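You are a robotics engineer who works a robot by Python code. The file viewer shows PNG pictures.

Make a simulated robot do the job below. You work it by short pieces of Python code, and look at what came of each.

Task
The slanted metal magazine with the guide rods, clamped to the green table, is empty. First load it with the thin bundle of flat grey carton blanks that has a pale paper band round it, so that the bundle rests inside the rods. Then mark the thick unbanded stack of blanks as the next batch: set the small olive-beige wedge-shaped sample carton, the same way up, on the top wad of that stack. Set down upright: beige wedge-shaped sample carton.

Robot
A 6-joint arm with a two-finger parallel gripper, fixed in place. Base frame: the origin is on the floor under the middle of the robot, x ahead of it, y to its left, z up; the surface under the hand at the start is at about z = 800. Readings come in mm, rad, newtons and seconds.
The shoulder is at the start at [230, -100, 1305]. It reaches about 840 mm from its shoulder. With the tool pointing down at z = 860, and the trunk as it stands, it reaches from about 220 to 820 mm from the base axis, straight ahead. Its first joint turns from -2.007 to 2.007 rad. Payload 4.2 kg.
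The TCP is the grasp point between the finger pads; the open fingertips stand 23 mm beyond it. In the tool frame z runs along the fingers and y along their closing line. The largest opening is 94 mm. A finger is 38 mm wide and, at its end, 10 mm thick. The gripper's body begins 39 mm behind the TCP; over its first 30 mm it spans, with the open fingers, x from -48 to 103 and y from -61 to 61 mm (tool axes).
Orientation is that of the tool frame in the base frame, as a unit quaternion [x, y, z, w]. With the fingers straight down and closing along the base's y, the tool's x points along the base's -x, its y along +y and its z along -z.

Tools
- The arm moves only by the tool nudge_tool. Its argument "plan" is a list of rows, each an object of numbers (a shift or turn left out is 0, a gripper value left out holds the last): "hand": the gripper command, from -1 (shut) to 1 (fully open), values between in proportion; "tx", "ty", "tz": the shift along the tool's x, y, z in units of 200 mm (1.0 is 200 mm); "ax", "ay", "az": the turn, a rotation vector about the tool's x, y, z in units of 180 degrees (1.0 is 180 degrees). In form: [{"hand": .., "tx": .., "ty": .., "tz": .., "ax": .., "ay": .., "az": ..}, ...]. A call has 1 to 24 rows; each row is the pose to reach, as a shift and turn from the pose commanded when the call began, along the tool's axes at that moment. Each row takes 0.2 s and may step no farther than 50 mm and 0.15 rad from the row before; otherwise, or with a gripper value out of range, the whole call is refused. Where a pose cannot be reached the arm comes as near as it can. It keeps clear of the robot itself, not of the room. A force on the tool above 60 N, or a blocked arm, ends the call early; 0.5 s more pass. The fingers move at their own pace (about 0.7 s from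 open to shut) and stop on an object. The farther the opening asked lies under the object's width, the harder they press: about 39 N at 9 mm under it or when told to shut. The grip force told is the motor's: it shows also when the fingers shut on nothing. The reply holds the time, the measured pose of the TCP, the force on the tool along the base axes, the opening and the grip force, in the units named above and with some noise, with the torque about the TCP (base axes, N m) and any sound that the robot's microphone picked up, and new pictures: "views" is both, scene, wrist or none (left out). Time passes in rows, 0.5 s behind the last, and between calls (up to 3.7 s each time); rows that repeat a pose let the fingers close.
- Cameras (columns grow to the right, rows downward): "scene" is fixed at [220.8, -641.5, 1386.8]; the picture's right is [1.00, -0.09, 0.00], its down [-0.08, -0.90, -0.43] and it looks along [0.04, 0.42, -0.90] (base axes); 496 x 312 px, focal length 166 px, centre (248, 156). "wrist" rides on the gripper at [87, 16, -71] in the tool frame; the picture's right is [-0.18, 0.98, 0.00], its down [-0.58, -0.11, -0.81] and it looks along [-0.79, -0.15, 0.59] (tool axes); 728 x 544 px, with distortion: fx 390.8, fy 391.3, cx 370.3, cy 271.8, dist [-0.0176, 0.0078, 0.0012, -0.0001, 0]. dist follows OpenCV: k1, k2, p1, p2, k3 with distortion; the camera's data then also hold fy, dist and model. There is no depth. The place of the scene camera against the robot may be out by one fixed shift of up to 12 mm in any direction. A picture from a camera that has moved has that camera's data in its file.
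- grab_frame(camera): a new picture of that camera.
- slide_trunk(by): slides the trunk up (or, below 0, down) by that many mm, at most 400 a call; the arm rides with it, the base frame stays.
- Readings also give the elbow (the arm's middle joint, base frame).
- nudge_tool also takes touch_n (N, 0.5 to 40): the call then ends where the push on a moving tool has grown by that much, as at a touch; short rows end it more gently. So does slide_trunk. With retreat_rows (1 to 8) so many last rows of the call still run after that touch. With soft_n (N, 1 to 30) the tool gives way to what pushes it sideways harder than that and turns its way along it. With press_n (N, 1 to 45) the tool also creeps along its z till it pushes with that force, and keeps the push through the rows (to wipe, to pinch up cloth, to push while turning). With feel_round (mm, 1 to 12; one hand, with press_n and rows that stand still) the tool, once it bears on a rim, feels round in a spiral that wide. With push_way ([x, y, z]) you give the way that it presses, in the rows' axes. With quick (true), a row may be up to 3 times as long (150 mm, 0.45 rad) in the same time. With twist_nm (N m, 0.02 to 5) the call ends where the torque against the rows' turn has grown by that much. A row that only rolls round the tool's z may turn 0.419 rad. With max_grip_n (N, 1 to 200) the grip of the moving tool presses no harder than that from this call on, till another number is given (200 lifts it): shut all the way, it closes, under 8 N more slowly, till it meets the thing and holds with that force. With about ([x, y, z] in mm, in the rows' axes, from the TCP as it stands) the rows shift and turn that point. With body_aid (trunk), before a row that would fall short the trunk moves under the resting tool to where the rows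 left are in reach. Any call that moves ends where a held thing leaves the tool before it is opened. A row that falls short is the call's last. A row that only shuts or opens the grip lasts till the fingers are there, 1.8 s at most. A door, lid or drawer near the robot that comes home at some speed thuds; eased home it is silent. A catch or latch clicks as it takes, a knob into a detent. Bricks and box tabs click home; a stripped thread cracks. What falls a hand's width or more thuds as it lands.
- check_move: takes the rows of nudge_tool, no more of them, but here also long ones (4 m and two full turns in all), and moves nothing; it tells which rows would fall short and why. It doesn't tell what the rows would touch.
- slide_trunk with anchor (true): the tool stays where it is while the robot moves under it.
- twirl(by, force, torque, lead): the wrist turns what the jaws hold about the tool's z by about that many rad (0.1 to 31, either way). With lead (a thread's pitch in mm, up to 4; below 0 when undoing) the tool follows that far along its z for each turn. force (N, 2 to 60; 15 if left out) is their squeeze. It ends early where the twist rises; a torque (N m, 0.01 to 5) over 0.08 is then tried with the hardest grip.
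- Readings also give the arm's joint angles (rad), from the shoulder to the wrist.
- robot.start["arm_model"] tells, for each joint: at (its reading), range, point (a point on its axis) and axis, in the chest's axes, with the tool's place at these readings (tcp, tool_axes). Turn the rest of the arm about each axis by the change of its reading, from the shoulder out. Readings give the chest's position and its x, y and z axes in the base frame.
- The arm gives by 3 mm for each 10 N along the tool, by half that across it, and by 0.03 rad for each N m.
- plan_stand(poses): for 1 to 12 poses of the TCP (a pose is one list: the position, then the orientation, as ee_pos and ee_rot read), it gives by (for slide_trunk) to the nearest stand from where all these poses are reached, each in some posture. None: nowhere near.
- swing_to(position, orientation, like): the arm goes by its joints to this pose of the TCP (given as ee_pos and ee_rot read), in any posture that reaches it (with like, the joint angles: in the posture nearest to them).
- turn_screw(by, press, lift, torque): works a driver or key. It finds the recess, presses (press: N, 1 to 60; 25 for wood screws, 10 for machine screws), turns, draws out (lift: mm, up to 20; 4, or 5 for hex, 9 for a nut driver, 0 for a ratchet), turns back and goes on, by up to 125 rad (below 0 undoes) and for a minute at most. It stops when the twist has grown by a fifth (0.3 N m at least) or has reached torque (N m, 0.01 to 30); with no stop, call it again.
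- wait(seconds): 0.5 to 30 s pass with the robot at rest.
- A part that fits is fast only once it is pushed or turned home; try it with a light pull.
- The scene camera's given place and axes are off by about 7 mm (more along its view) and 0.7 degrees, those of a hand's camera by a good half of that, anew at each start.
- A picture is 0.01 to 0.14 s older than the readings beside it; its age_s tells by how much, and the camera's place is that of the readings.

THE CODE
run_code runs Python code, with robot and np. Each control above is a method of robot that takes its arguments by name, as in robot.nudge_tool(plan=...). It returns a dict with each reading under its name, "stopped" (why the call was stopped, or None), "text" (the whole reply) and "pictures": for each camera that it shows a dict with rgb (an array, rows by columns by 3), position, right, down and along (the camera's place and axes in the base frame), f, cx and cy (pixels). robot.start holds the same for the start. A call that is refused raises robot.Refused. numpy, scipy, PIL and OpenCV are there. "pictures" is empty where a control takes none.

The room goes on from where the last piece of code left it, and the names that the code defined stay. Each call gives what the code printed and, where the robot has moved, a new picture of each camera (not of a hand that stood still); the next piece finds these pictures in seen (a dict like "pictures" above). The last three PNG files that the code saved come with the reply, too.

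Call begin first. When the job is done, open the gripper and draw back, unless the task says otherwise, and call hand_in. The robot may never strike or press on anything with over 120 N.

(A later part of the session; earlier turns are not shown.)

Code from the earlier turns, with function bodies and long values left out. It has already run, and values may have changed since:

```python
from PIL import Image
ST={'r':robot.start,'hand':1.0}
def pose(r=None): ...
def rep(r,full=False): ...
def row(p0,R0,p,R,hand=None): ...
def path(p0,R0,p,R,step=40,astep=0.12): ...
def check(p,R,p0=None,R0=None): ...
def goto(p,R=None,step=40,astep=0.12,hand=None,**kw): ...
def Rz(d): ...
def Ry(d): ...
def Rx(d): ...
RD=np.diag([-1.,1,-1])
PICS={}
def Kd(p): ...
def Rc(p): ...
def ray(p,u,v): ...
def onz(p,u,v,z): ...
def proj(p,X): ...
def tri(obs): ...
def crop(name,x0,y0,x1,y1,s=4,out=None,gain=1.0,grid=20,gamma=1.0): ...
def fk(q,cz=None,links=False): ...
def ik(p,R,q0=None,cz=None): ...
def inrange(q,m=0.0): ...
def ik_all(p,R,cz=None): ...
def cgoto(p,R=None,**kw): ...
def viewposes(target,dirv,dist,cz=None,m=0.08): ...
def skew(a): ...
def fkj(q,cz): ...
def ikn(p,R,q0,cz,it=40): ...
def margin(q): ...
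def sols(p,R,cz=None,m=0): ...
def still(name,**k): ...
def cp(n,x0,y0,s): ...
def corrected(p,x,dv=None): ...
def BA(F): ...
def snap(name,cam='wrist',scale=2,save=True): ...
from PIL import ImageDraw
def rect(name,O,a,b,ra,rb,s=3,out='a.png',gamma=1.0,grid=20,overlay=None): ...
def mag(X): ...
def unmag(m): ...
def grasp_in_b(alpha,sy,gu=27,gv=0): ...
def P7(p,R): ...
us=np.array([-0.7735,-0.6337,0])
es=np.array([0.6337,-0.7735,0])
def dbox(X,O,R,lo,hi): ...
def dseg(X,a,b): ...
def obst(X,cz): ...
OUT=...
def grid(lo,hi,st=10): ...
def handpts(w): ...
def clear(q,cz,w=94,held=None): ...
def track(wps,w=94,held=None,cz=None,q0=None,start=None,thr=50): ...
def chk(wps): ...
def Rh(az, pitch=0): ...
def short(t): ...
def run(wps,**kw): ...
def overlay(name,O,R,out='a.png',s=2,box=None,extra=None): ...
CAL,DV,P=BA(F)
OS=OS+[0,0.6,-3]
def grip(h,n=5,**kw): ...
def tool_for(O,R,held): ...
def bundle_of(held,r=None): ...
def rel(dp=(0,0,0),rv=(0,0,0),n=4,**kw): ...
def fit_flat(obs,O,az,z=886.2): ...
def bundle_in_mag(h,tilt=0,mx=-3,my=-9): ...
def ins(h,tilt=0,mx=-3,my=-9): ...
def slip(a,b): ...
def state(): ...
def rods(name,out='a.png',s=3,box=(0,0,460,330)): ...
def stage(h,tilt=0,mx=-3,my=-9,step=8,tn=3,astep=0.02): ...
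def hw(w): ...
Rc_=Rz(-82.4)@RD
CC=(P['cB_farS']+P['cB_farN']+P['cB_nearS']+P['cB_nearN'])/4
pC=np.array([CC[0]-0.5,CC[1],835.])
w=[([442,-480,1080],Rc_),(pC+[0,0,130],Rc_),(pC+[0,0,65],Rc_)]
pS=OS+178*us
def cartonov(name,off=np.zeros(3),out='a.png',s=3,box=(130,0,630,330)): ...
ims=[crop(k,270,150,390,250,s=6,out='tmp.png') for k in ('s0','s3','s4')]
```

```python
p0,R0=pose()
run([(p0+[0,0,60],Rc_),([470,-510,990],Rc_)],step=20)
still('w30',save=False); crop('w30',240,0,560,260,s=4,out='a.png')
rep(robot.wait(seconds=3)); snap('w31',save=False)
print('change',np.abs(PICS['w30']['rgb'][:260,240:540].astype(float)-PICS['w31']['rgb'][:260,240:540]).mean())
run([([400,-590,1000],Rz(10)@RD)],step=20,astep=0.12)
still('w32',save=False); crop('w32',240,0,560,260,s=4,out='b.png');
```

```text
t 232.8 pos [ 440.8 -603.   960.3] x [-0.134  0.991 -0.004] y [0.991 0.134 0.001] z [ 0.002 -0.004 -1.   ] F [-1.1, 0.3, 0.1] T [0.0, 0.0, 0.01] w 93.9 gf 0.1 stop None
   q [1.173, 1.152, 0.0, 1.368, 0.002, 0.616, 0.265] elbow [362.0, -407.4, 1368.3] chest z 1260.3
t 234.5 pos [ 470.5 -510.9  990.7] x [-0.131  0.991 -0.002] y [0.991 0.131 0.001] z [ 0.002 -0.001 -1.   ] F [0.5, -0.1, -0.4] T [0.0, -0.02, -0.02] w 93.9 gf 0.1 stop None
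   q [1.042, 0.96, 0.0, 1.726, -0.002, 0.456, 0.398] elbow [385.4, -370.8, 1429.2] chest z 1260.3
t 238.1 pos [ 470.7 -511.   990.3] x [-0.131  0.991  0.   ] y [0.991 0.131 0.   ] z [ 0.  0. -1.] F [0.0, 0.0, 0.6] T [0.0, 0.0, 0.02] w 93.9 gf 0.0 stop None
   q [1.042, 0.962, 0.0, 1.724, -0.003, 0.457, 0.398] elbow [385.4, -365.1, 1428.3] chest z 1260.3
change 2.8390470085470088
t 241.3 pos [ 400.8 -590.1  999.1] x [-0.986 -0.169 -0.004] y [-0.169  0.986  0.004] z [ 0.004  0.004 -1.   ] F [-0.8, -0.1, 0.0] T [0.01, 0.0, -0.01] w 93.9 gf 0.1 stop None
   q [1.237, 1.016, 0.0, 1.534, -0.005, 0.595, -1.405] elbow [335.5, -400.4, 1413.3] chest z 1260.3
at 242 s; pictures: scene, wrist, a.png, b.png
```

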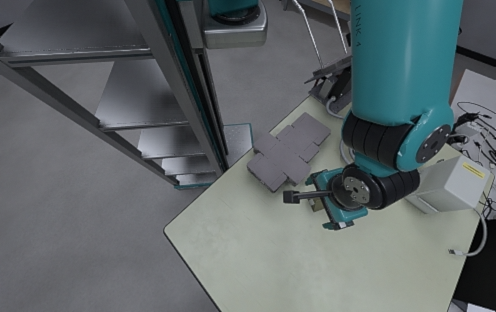

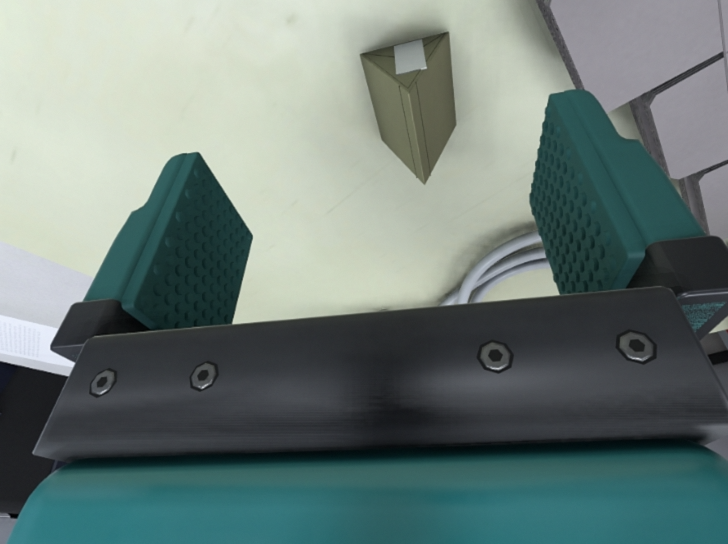

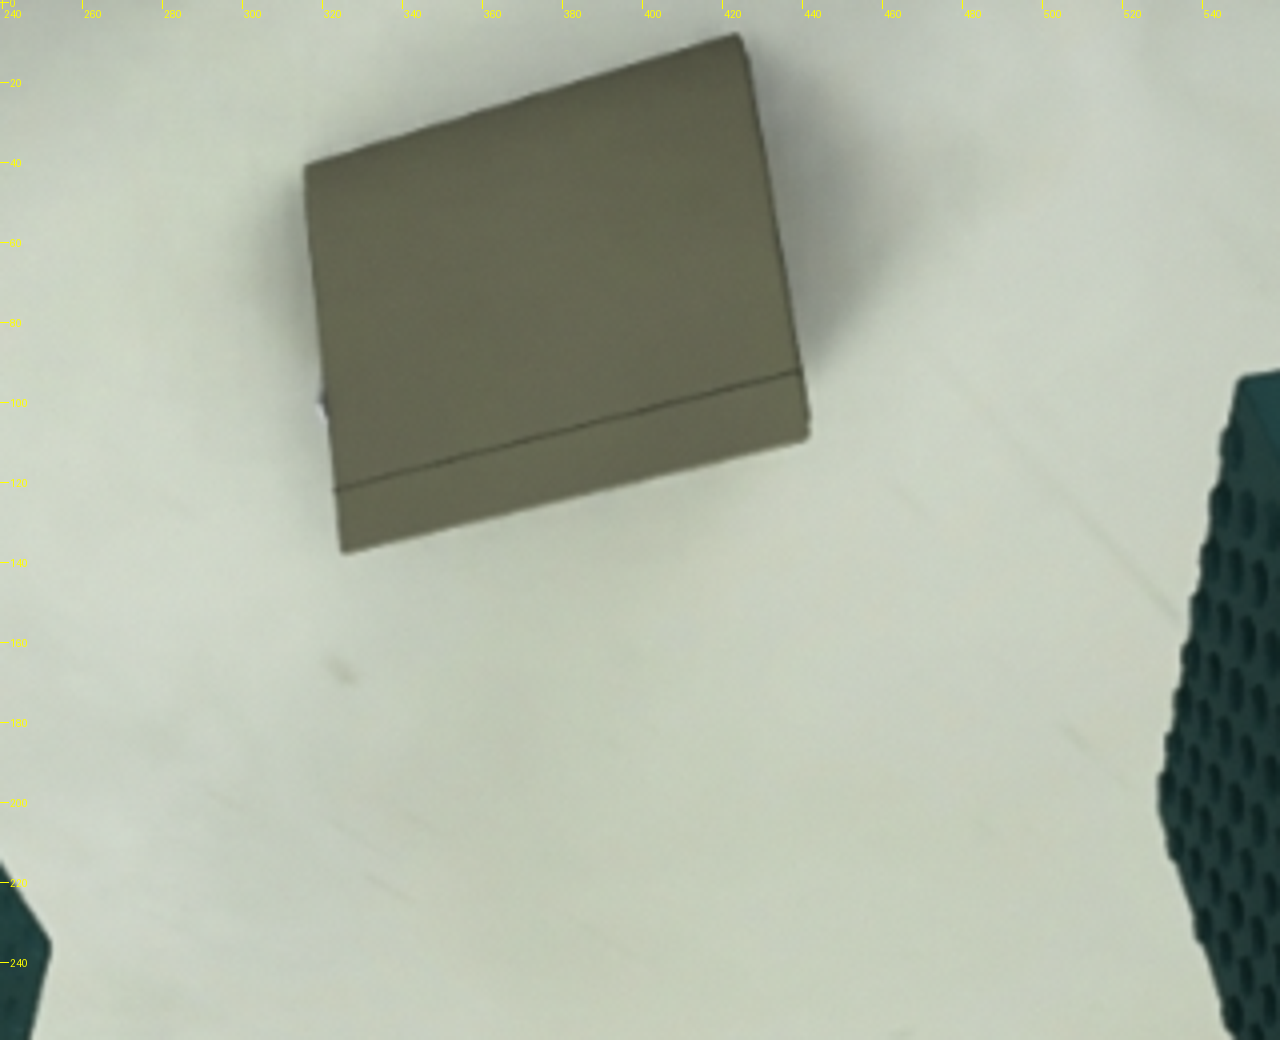

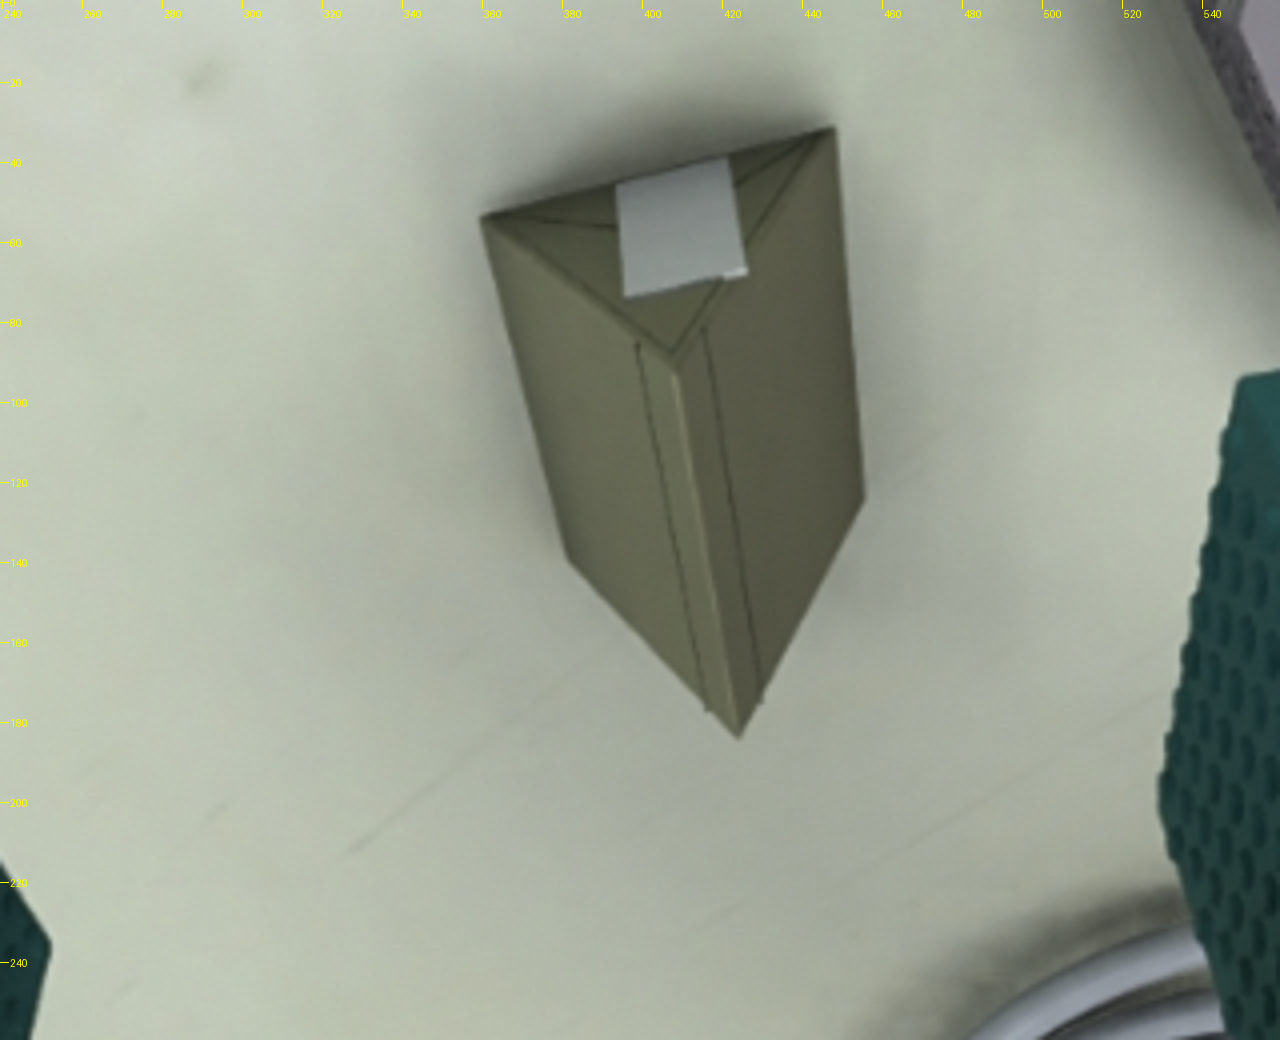

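```python
d30=cp('w30',240,0,4); d32=cp('w32',240,0,4)
for k,o in {'cR_near':[d30(343,553),d32(674,373)],'cR_far':[d30(809,438),d32(739,740)],'cB_nearN':[d30(304,165),d32(835,127)],'cB_farN':[d30(741,33),d32(865,497)]}.items():
    P[k],e=tri(o); print(k,P[k],e)
P['cB_nearS']=onz(*d32(481,216),802.3); P['cB_farS']=onz(*d32(567,558),802.3)
CC=(P['cB_farS']+P['cB_farN']+P['cB_nearS']+P['cB_nearN'])/4; rm=(P['cR_far']+P['cR_near'])/2
dd=(P['cR_far']-P['cR_near'])+(P['cB_farN']-P['cB_nearN'])+(P['cB_farS']-P['cB_nearS']); azc=np.degrees(np.arctan2(dd[1],dd[0])); print(CC,rm,azc,np.linalg.norm(dd)/3)
Rc2=Rz(azc-90)@RD; pC=np.array([(CC[0]+rm[0])/2,(CC[1]+rm[1])/2,835.])
w=[(pC+[0,0,130],Rc2),(pC+[0,0,62],Rc2)]
track(w+[(pC,Rc2)],thr=40)
run(w,step=20,astep=0.12); still('w33',save=False); cartonov('w33')
```

```text
cR_near [ 439.322 -571.007  858.459] [[0.0, 0.0], [0.0, -0.0]]
cR_far [ 507.102 -555.667  858.868] [[0.2, 0.2], [0.1, -0.2]]
cB_nearN [ 432.617 -542.196  797.218] [[0.0, 0.0], [0.0, -0.0]]
cB_farN [ 500.486 -527.118  797.031] [[-0.3, -0.3], [-0.2, 0.2]]
[ 471.488 -563.621  799.712] [ 473.212 -563.337  858.664] 12.496195981506233 68.95929010382095
0 [ 472. -563.  965.] q [ 1.09  1.1   0.    1.49 -0.    0.55  0.26] marg 0.73 err 0.000 dq 0.08 {}
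1 [ 472. -563.  897.] q [ 1.09  1.26  0.    1.39 -0.    0.49  0.26] marg 0.87 err 0.000 dq 0.04 {'hand-carton': 7}
2 [ 472. -563.  835.] q [ 1.09  1.43  0.    1.25 -0.    0.46  0.26] marg 0.87 err 0.001 dq 0.04 {'wrist-carton': 25, 'hand-table': 10, 'hand-stack': 18, 'hand-carton': 0}
t 244.9 pos [ 473.3 -562.6  966. ] x [-0.223  0.975 -0.001] y [ 0.975  0.223 -0.007] z [-0.007 -0.002 -1.   ] F [-0.3, -0.7, -1.2] T [0.0, 0.0, 0.0] w 93.9 gf 0.0 stop None
   q [1.086, 1.096, 0.0, 1.489, 0.007, 0.559, 0.258] elbow [383.1, -392.6, 1388.7] chest z 1260.3
t 246.1 pos [ 471.8 -563.1  894.8] x [-0.212  0.977  0.004] y [ 0.977  0.212 -0.001] z [-0.002  0.004 -1.   ] F [-0.9, -0.5, 0.0] T [0.0, 0.03, 0.03] w 93.9 gf 0.2 stop None
   q [1.089, 1.272, 0.0, 1.379, -0.002, 0.492, 0.269] elbow [390.4, -406.9, 1329.3] chest z 1260.4
at 247 s; pictures: scene, wrist, a.png
```

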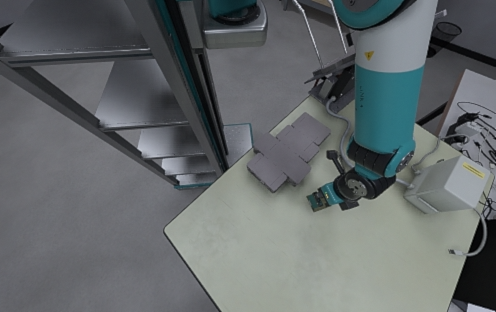

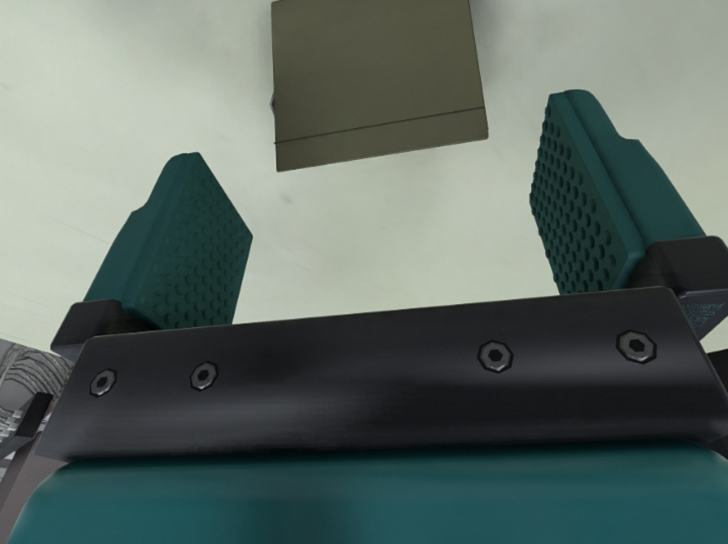

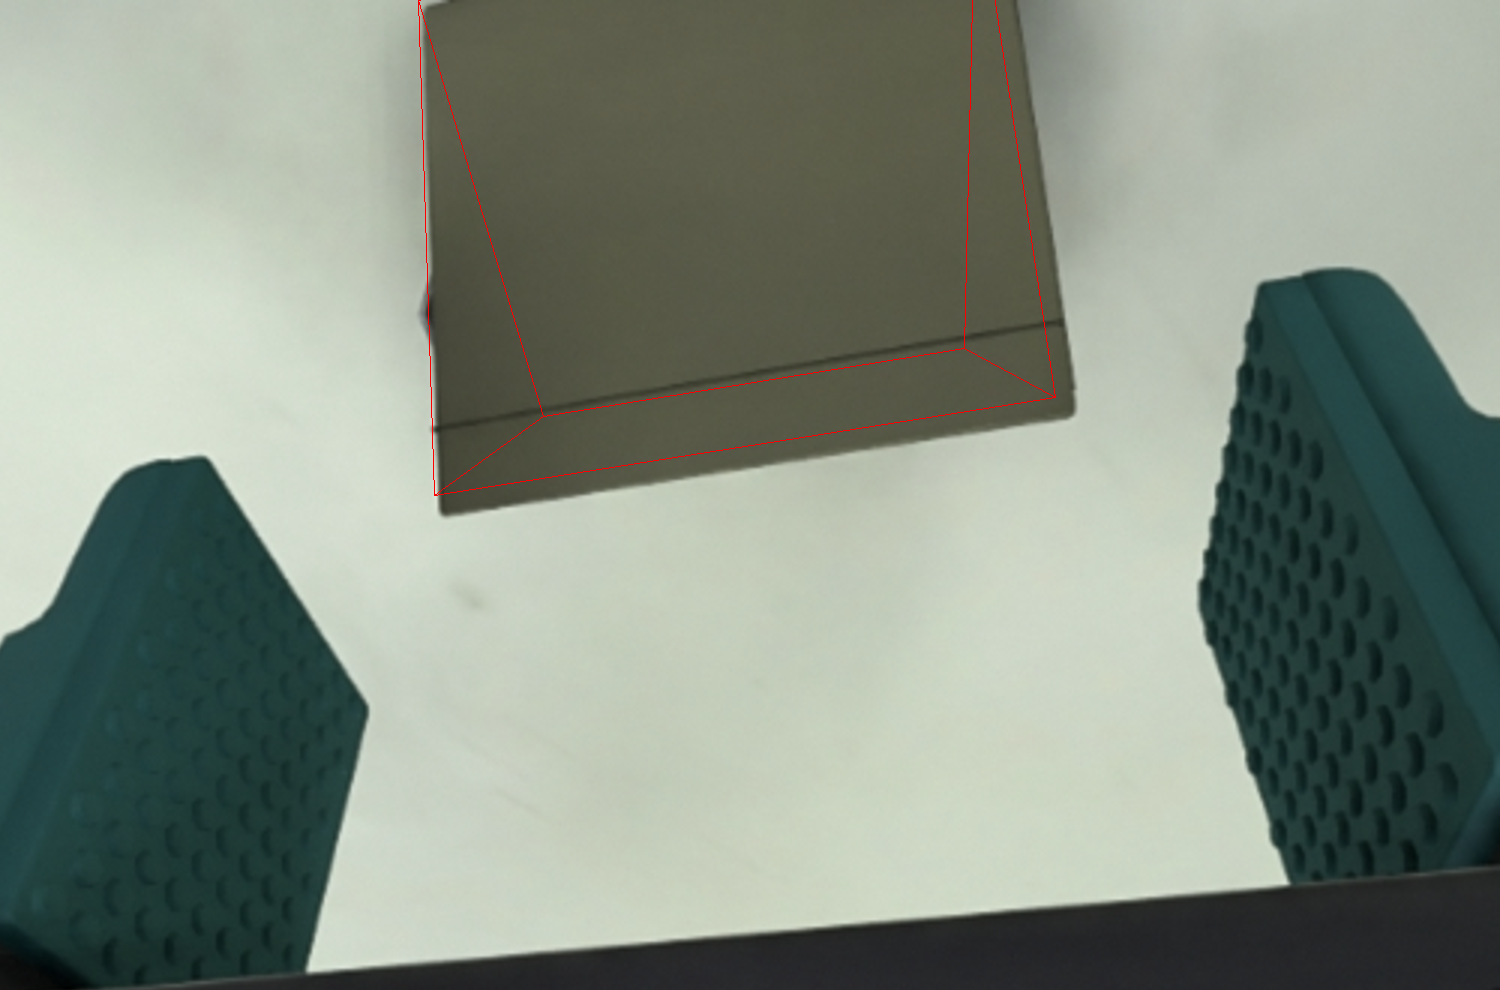

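```python
e33=cp('w33',130,0,3); a=onz(*e33(441,516),861.5); b=onz(*e33(1076,414),861.5); print(a,b,np.linalg.norm(b-a),np.degrees(np.arctan2(*(b-a)[1::-1])))
pC=(a+b)/2; pC[2]=835; Rc2=Rz(12.8-90)@RD
goto(pC+[0,0,55],Rc2,step=5)
ST['r']=robot.wait(seconds=0.5)
goto(pC,Rc2,step=6,touch_n=3)
still('w34',save=False); print(pose()[0]-pC)
```

```text
[ 440.418 -571.426  861.5  ] [ 508.918 -555.835  861.5  ] 70.25158414282292 12.822340757857644
t 247.6 pos [ 473.9 -563.1  891.2] x [-0.221  0.975 -0.004] y [ 0.975  0.221 -0.002] z [-0.001 -0.004 -1.   ] F [-0.3, 1.1, 0.7] T [0.01, -0.01, -0.02] w 93.9 gf 0.1 stop None
   q [1.084, 1.283, 0.0, 1.37, 0.003, 0.483, 0.264] elbow [390.4, -403.9, 1325.4] chest z 1260.3
t 250.8 pos [ 476.4 -563.9  835.1] x [-0.223  0.975 -0.003] y [0.975 0.223 0.005] z [ 0.006 -0.002 -1.   ] F [-1.3, 0.1, 0.0] T [0.02, 0.01, 0.03] w 93.9 gf 0.0 stop None
   q [1.086, 1.433, 0.0, 1.237, -0.005, 0.468, 0.265] elbow [395.3, -413.4, 1272.4] chest z 1260.3
[ 1.432 -0.469  0.3  ]
at 251 s; pictures: scene, wrist
```

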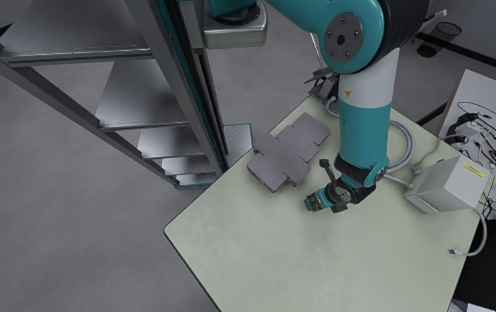

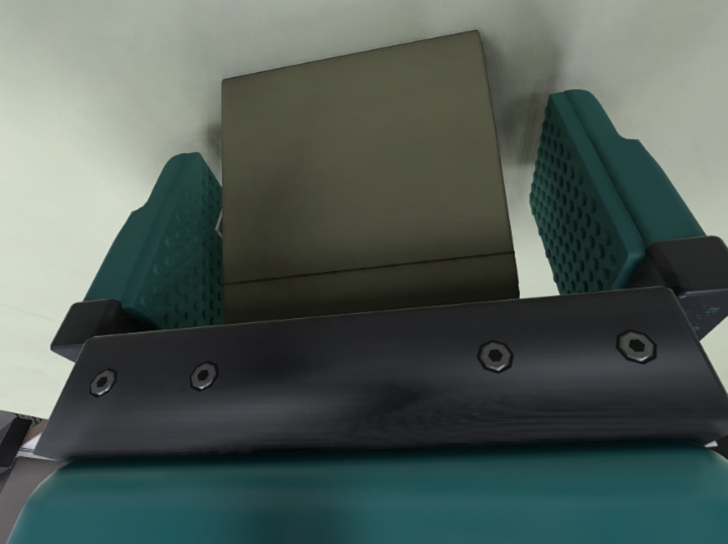

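```python
rel([-1.2,0,0],n=1)
grip(hw(78),2,max_grip_n=7)
r=grip(-1,3,max_grip_n=7)
r=rep(robot.wait(seconds=1.0)); snap('c1',save=False)
pGc,RGc=pose()
if 60<r['grip_width']<76:
    goto(pGc+[0,0,20],RGc,step=4); rep(robot.wait(seconds=0.6)); snap('c2',save=False)
    Image.fromarray(np.hstack([PICS['c1']['rgb'][:330,160:600],PICS['c2']['rgb'][:330,160:600]])).resize((1540,578)).save('a.png')
```

```text
t 252.0 pos [ 475.3 -564.4  835. ] x [-0.221  0.975 -0.003] y [0.975 0.221 0.005] z [ 0.006 -0.002 -1.   ] F [-0.2, 0.7, -0.3] T [-0.01, -0.01, 0.02] w 93.9 gf 0.1 stop None
   q [1.089, 1.431, 0.0, 1.241, -0.005, 0.466, 0.262] elbow [393.5, -409.0, 1273.1] chest z 1260.3
t 253.1 pos [ 474.4 -566.4  834.4] x [-0.221  0.975 -0.003] y [0.975 0.221 0.005] z [ 0.006 -0.002 -1.   ] F [0.7, 0.6, -0.5] T [0.04, 0.01, -0.02] w 79.2 gf 0.1 stop None
   q [1.089, 1.433, 0.0, 1.237, -0.005, 0.468, 0.262] elbow [394.0, -408.8, 1272.8] chest z 1260.3
t 254.5 pos [ 474.2 -564.8  835.5] x [-0.221  0.975 -0.001] y [0.975 0.221 0.006] z [ 0.006  0.001 -1.   ] F [-0.7, 0.2, 1.1] T [0.02, 0.02, 0.01] w 69.0 gf 7.1 stop None
   q [1.087, 1.431, 0.0, 1.239, -0.005, 0.469, 0.264] elbow [390.9, -410.0, 1273.0] chest z 1260.3
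t 255.5 pos [ 474.2 -564.8  835.5] x [-0.221  0.975 -0.001] y [0.975 0.221 0.006] z [ 0.006  0.001 -1.   ] F [-0.2, -0.8, 0.2] T [0.03, 0.02, -0.01] w 69.0 gf 7.5 stop None
   q [1.087, 1.431, 0.0, 1.239, -0.005, 0.469, 0.264] elbow [390.9, -410.0, 1273.0] chest z 1260.3
t 256.8 pos [ 473.5 -563.5  855.4] x [-0.221  0.975 -0.003] y [0.975 0.221 0.005] z [ 0.006 -0.002 -1.   ] F [0.3, -0.1, 0.5] T [0.0, 0.02, -0.02] w 69.0 gf 7.2 stop None
   q [1.089, 1.374, 0.0, 1.297, -0.005, 0.468, 0.262] elbow [394.5, -410.2, 1294.2] chest z 1260.3
t 257.4 pos [ 473.4 -563.4  855. ] x [-0.221  0.975 -0.003] y [0.975 0.221 0.005] z [ 0.006 -0.002 -1.   ] F [-0.7, -0.6, -0.1] T [0.0, -0.01, 0.0] w 69.0 gf 6.7 stop None
   q [1.089, 1.375, 0.0, 1.297, -0.005, 0.468, 0.262] elbow [388.4, -412.0, 1292.3] chest z 1260.3
at 257 s; pictures: scene, wrist, a.png
```

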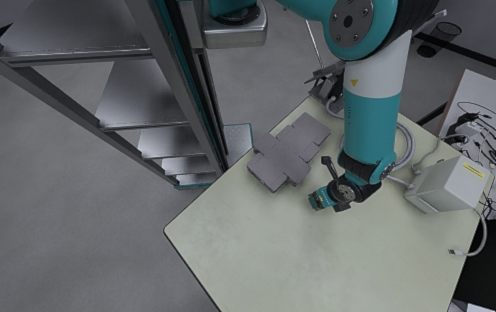

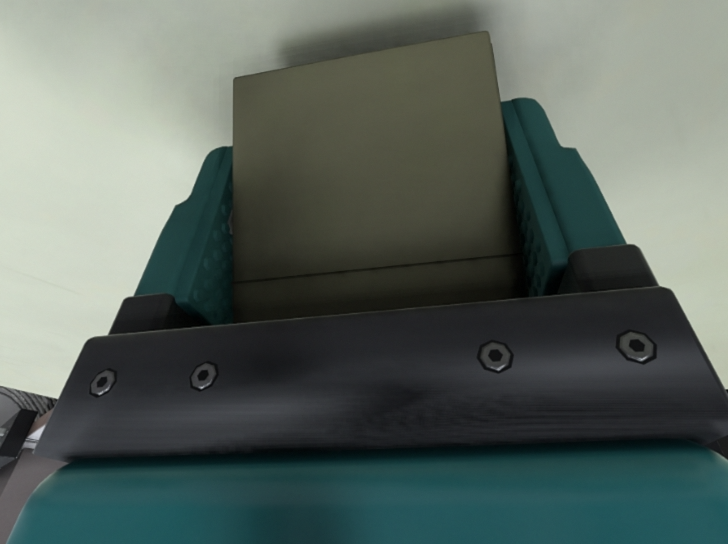

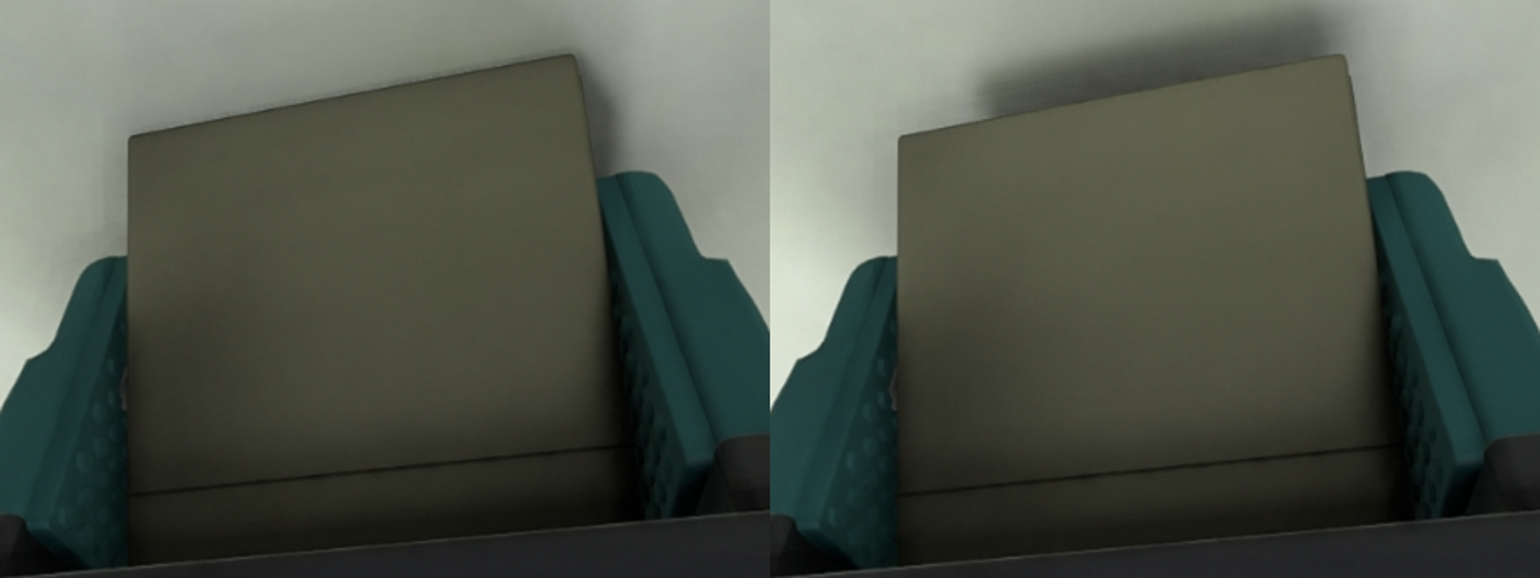

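```python
pS=OS+176*us; pS[2]=900
w=[(pGc+[0,0,125],RGc),(pS+[0,0,60],RGc),(pS+[0,0,15],RGc)]
track(w,w=69,thr=40); run(w,step=15)
still('c3',save=False); snap('s5',cam='scene',save=False); crop('s5',220,90,380,230,s=7,out='a.png')
p=PICS['c3']; im=Image.fromarray(p['rgb']).resize((1456,1088),Image.BICUBIC); d=ImageDraw.Draw(im)
X=np.array([OS+(u-2)*us+v*es for u,v in OUT[6:20]]); d.line([tuple(x) for x in (proj(p,X)+.5)*2],fill='red'); im.crop((0,0,1456,700)).save('b.png')
```

```text
0 [ 474. -565.  960.] q [ 1.09  1.11  0.    1.48 -0.01  0.55  0.26] marg 0.87 err 0.000 dq 0.05 {'hand-carton': 0}
1 [ 389. -378.  960.] q [ 1.05  0.9   0.    2.29 -0.01 -0.05  0.29] marg 0.28 err 0.000 dq 0.09 {}
2 [ 389. -378.  915.] q [ 1.05  1.05  0.    2.22 -0.01 -0.13  0.29] marg 0.30 err 0.000 dq 0.05 {'hand-stack': 25}
t 259.4 pos [ 474.2 -565.4  960.9] x [-0.221  0.975 -0.003] y [0.975 0.221 0.005] z [ 0.006 -0.002 -1.   ] F [0.8, -0.3, 0.0] T [-0.01, -0.02, 0.0] w 69.0 gf 5.9 stop None
   q [1.089, 1.114, 0.0, 1.471, -0.005, 0.553, 0.262] elbow [382.7, -393.3, 1381.3] chest z 1260.3
t 262.6 pos [ 387.7 -379.   961.3] x [-0.219  0.976  0.003] y [0.976 0.219 0.007] z [ 0.007  0.005 -1.   ] F [0.2, -0.8, -0.8] T [0.0, 0.04, 0.01] w 69.0 gf 7.1 stop None
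   q [1.063, 0.897, 0.0, 2.281, -0.009, -0.035, 0.286] elbow [371.0, -357.5, 1449.0] chest z 1260.3
t 263.8 pos [ 389.5 -376.8  913.6] x [-0.229  0.973 -0.002] y [0.973 0.229 0.004] z [ 0.004 -0.001 -1.   ] F [0.1, -0.4, -0.6] T [0.0, 0.0, -0.02] w 69.0 gf 7.1 stop None
   q [1.052, 1.045, 0.0, 2.22, -0.005, -0.127, 0.286] elbow [390.7, -379.2, 1403.8] chest z 1260.3
at 264 s; pictures: scene, wrist, a.png, b.png
```

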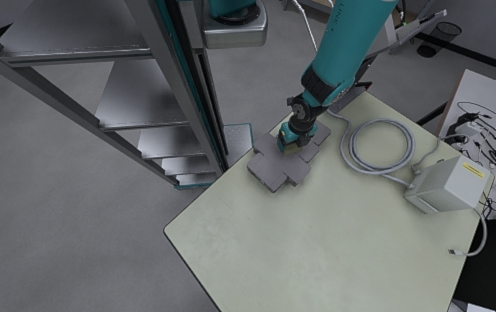

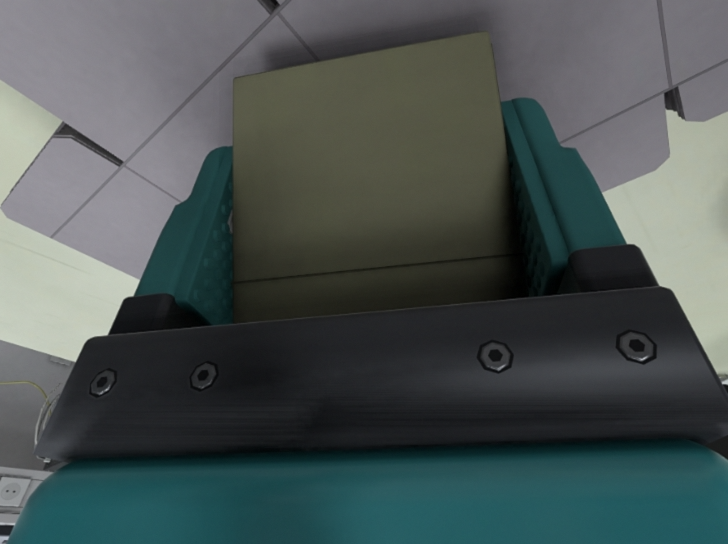

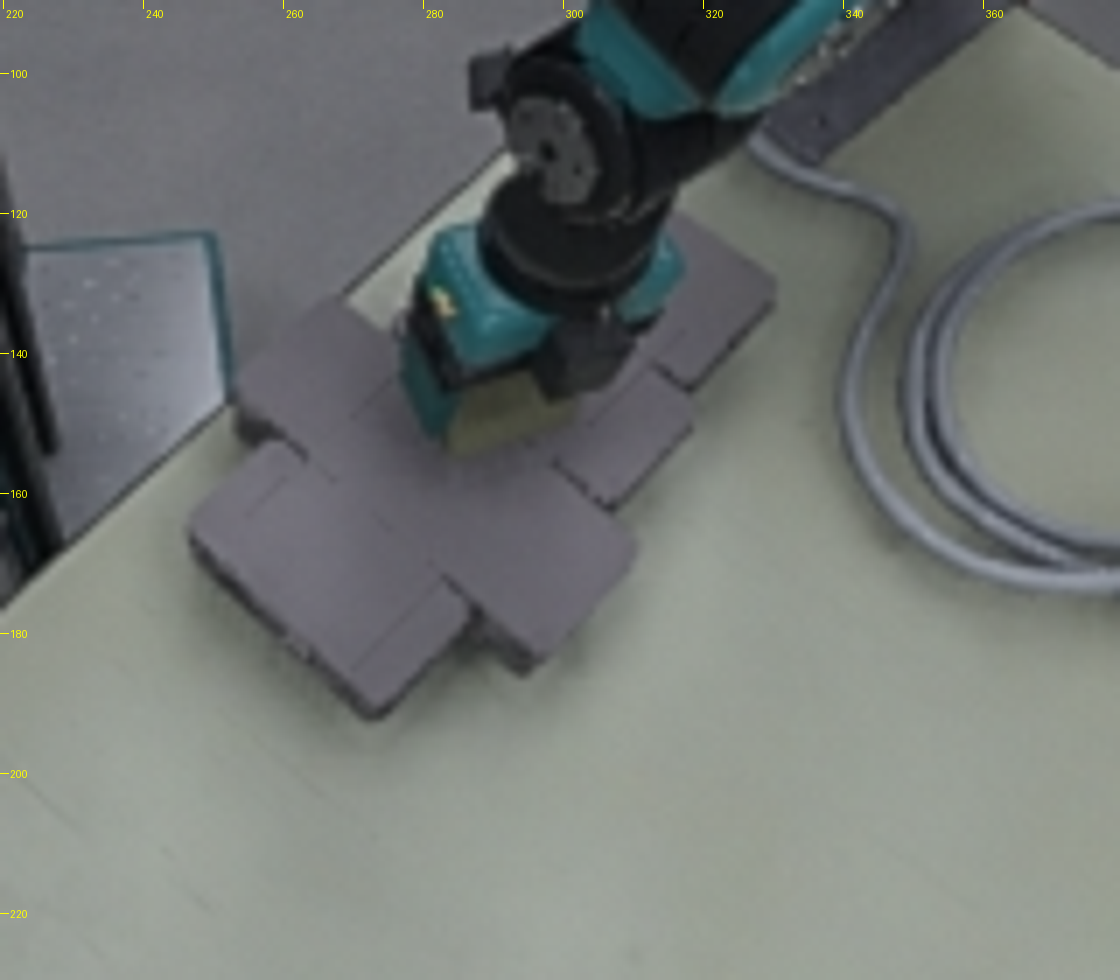

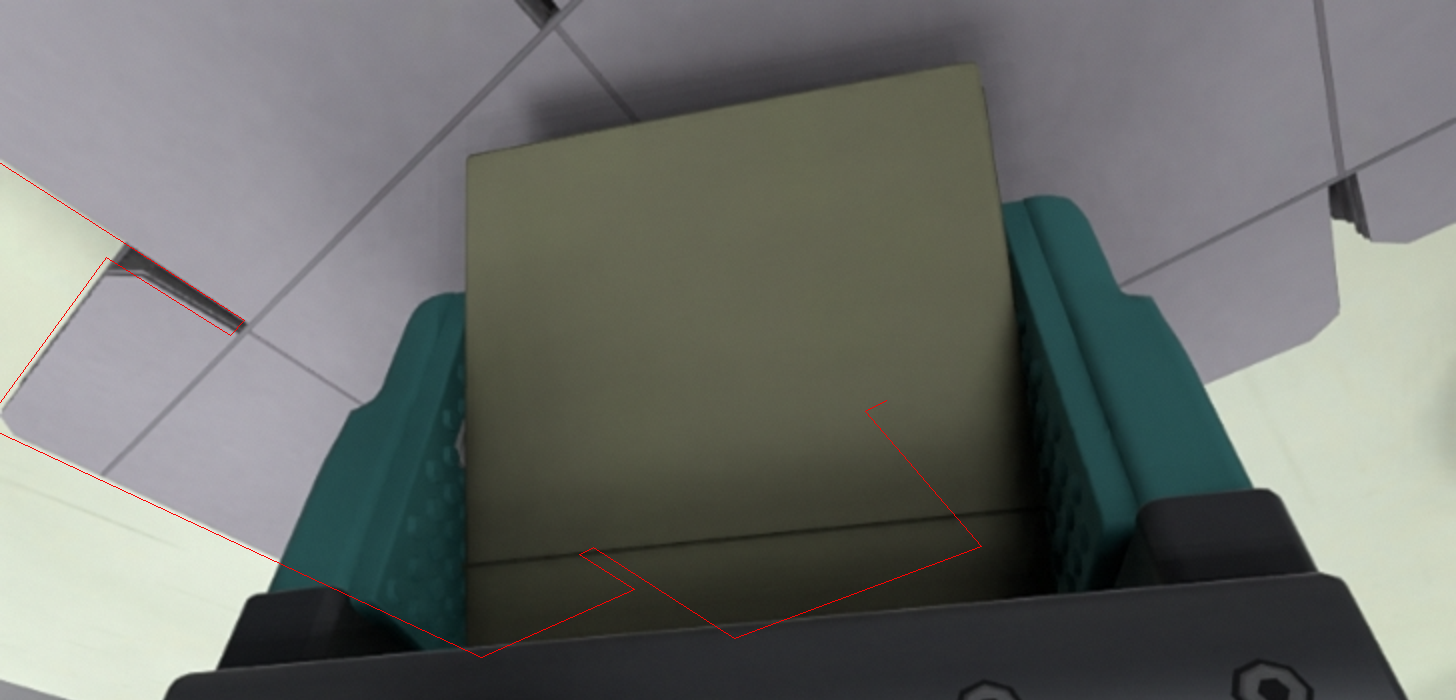

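```python
p0,R0=pose()
goto([p0[0],p0[1],896.5],RGc,step=1.2,touch_n=2.5)
r=robot.wait(seconds=1.0); rep(r); print([l for l in r['text'].split('\n') if 'mean' in l])
```

```text
t 267.8 pos [ 390.5 -377.3  900.6] x [-0.219  0.976 -0.001] y [0.976 0.219 0.006] z [ 0.006  0.001 -1.   ] F [-0.3, -1.0, -0.4] T [-0.03, 0.0, 0.0] w 69.0 gf 7.3 stop stopped in row 15: the force on the tool changed by as much as was asked; the commanded pose now lies on the row's line, as far along as the tool got
   q [1.054, 1.089, 0.0, 2.19, -0.005, -0.14, 0.297] elbow [391.7, -383.5, 1389.9] chest z 1260.3
t 268.8 pos [ 390.6 -377.4  900.6] x [-0.218  0.976  0.002] y [0.976 0.218 0.009] z [ 0.008  0.004 -1.   ] F [0.2, -0.1, 1.2] T [0.04, -0.01, 0.01] w 69.0 gf 6.5 stop None
   q [1.054, 1.089, 0.0, 2.19, -0.007, -0.14, 0.297] elbow [391.7, -383.5, 1389.9] chest z 1260.3
['mean force: [0.11, -0.16, -0.12]']
at 269 s; pictures: scene, wrist
```

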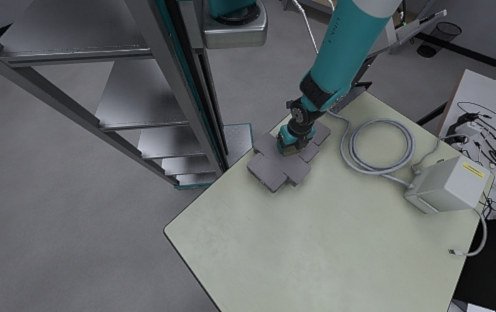

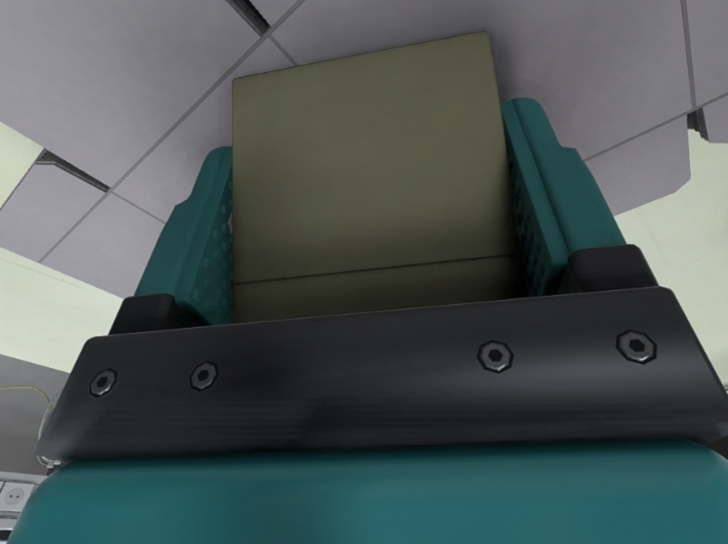

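```python
grip(hw(78),2); grip(1.0,3)
snap('c4',save=False)
p0,R0=pose()
goto(p0+[0,0,75],R0,step=8,touch_n=4)
w=[([420,-290,1080],Rz(-95)@RD)]; track(w,thr=60); run(w,step=20)
still('w35',save=False); crop('w35',130,0,630,310,s=3,out='a.png')
snap('s6',cam='scene',save=False); crop('s6',220,0,460,230,s=5,out='b.png');
```

```text
t 269.6 pos [ 390.6 -377.5  900.5] x [-0.218  0.976  0.002] y [0.976 0.218 0.009] z [ 0.008  0.004 -1.   ] F [-0.2, -0.5, 0.7] T [0.03, 0.01, 0.0] w 78.0 gf 0.2 stop None
   q [1.054, 1.089, 0.0, 2.19, -0.007, -0.14, 0.295] elbow [391.7, -383.5, 1389.9] chest z 1260.3
t 270.6 pos [ 390.7 -377.6  900.3] x [-0.218  0.976  0.002] y [0.976 0.218 0.009] z [ 0.008  0.004 -1.   ] F [-0.3, 0.4, -0.6] T [0.0, 0.02, 0.0] w 93.8 gf 0.0 stop None
   q [1.054, 1.091, 0.0, 2.19, -0.007, -0.14, 0.295] elbow [389.0, -385.4, 1390.5] chest z 1260.3
t 274.0 pos [ 390.9 -378.1  975.5] x [-0.218  0.976  0.002] y [0.976 0.218 0.009] z [ 0.008  0.004 -1.   ] F [0.0, 0.5, 0.3] T [0.02, -0.03, -0.03] w 93.8 gf 0.1 stop None
   q [1.054, 0.85, 0.0, 2.3, -0.007, -0.01, 0.298] elbow [368.8, -350.6, 1464.2] chest z 1260.3
0 [ 420. -290. 1080.] q [ 0.78  0.45  0.    2.54 -0.    0.15  0.88] marg 0.03 err 0.000 dq 0.09 {}
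t 275.9 pos [ 421.1 -289.1 1080.1] x [ 0.083  0.997 -0.002] y [ 0.997 -0.083 -0.004] z [-0.004 -0.001 -1.   ] F [-1.0, -0.3, -0.3] T [-0.01, 0.01, -0.01] w 93.8 gf 0.2 stop None
   q [0.78, 0.454, 0.0, 2.538, 0.003, 0.152, 0.876] elbow [360.6, -232.8, 1558.1] chest z 1260.3
at 276 s; pictures: scene, wrist, a.png, b.png
```

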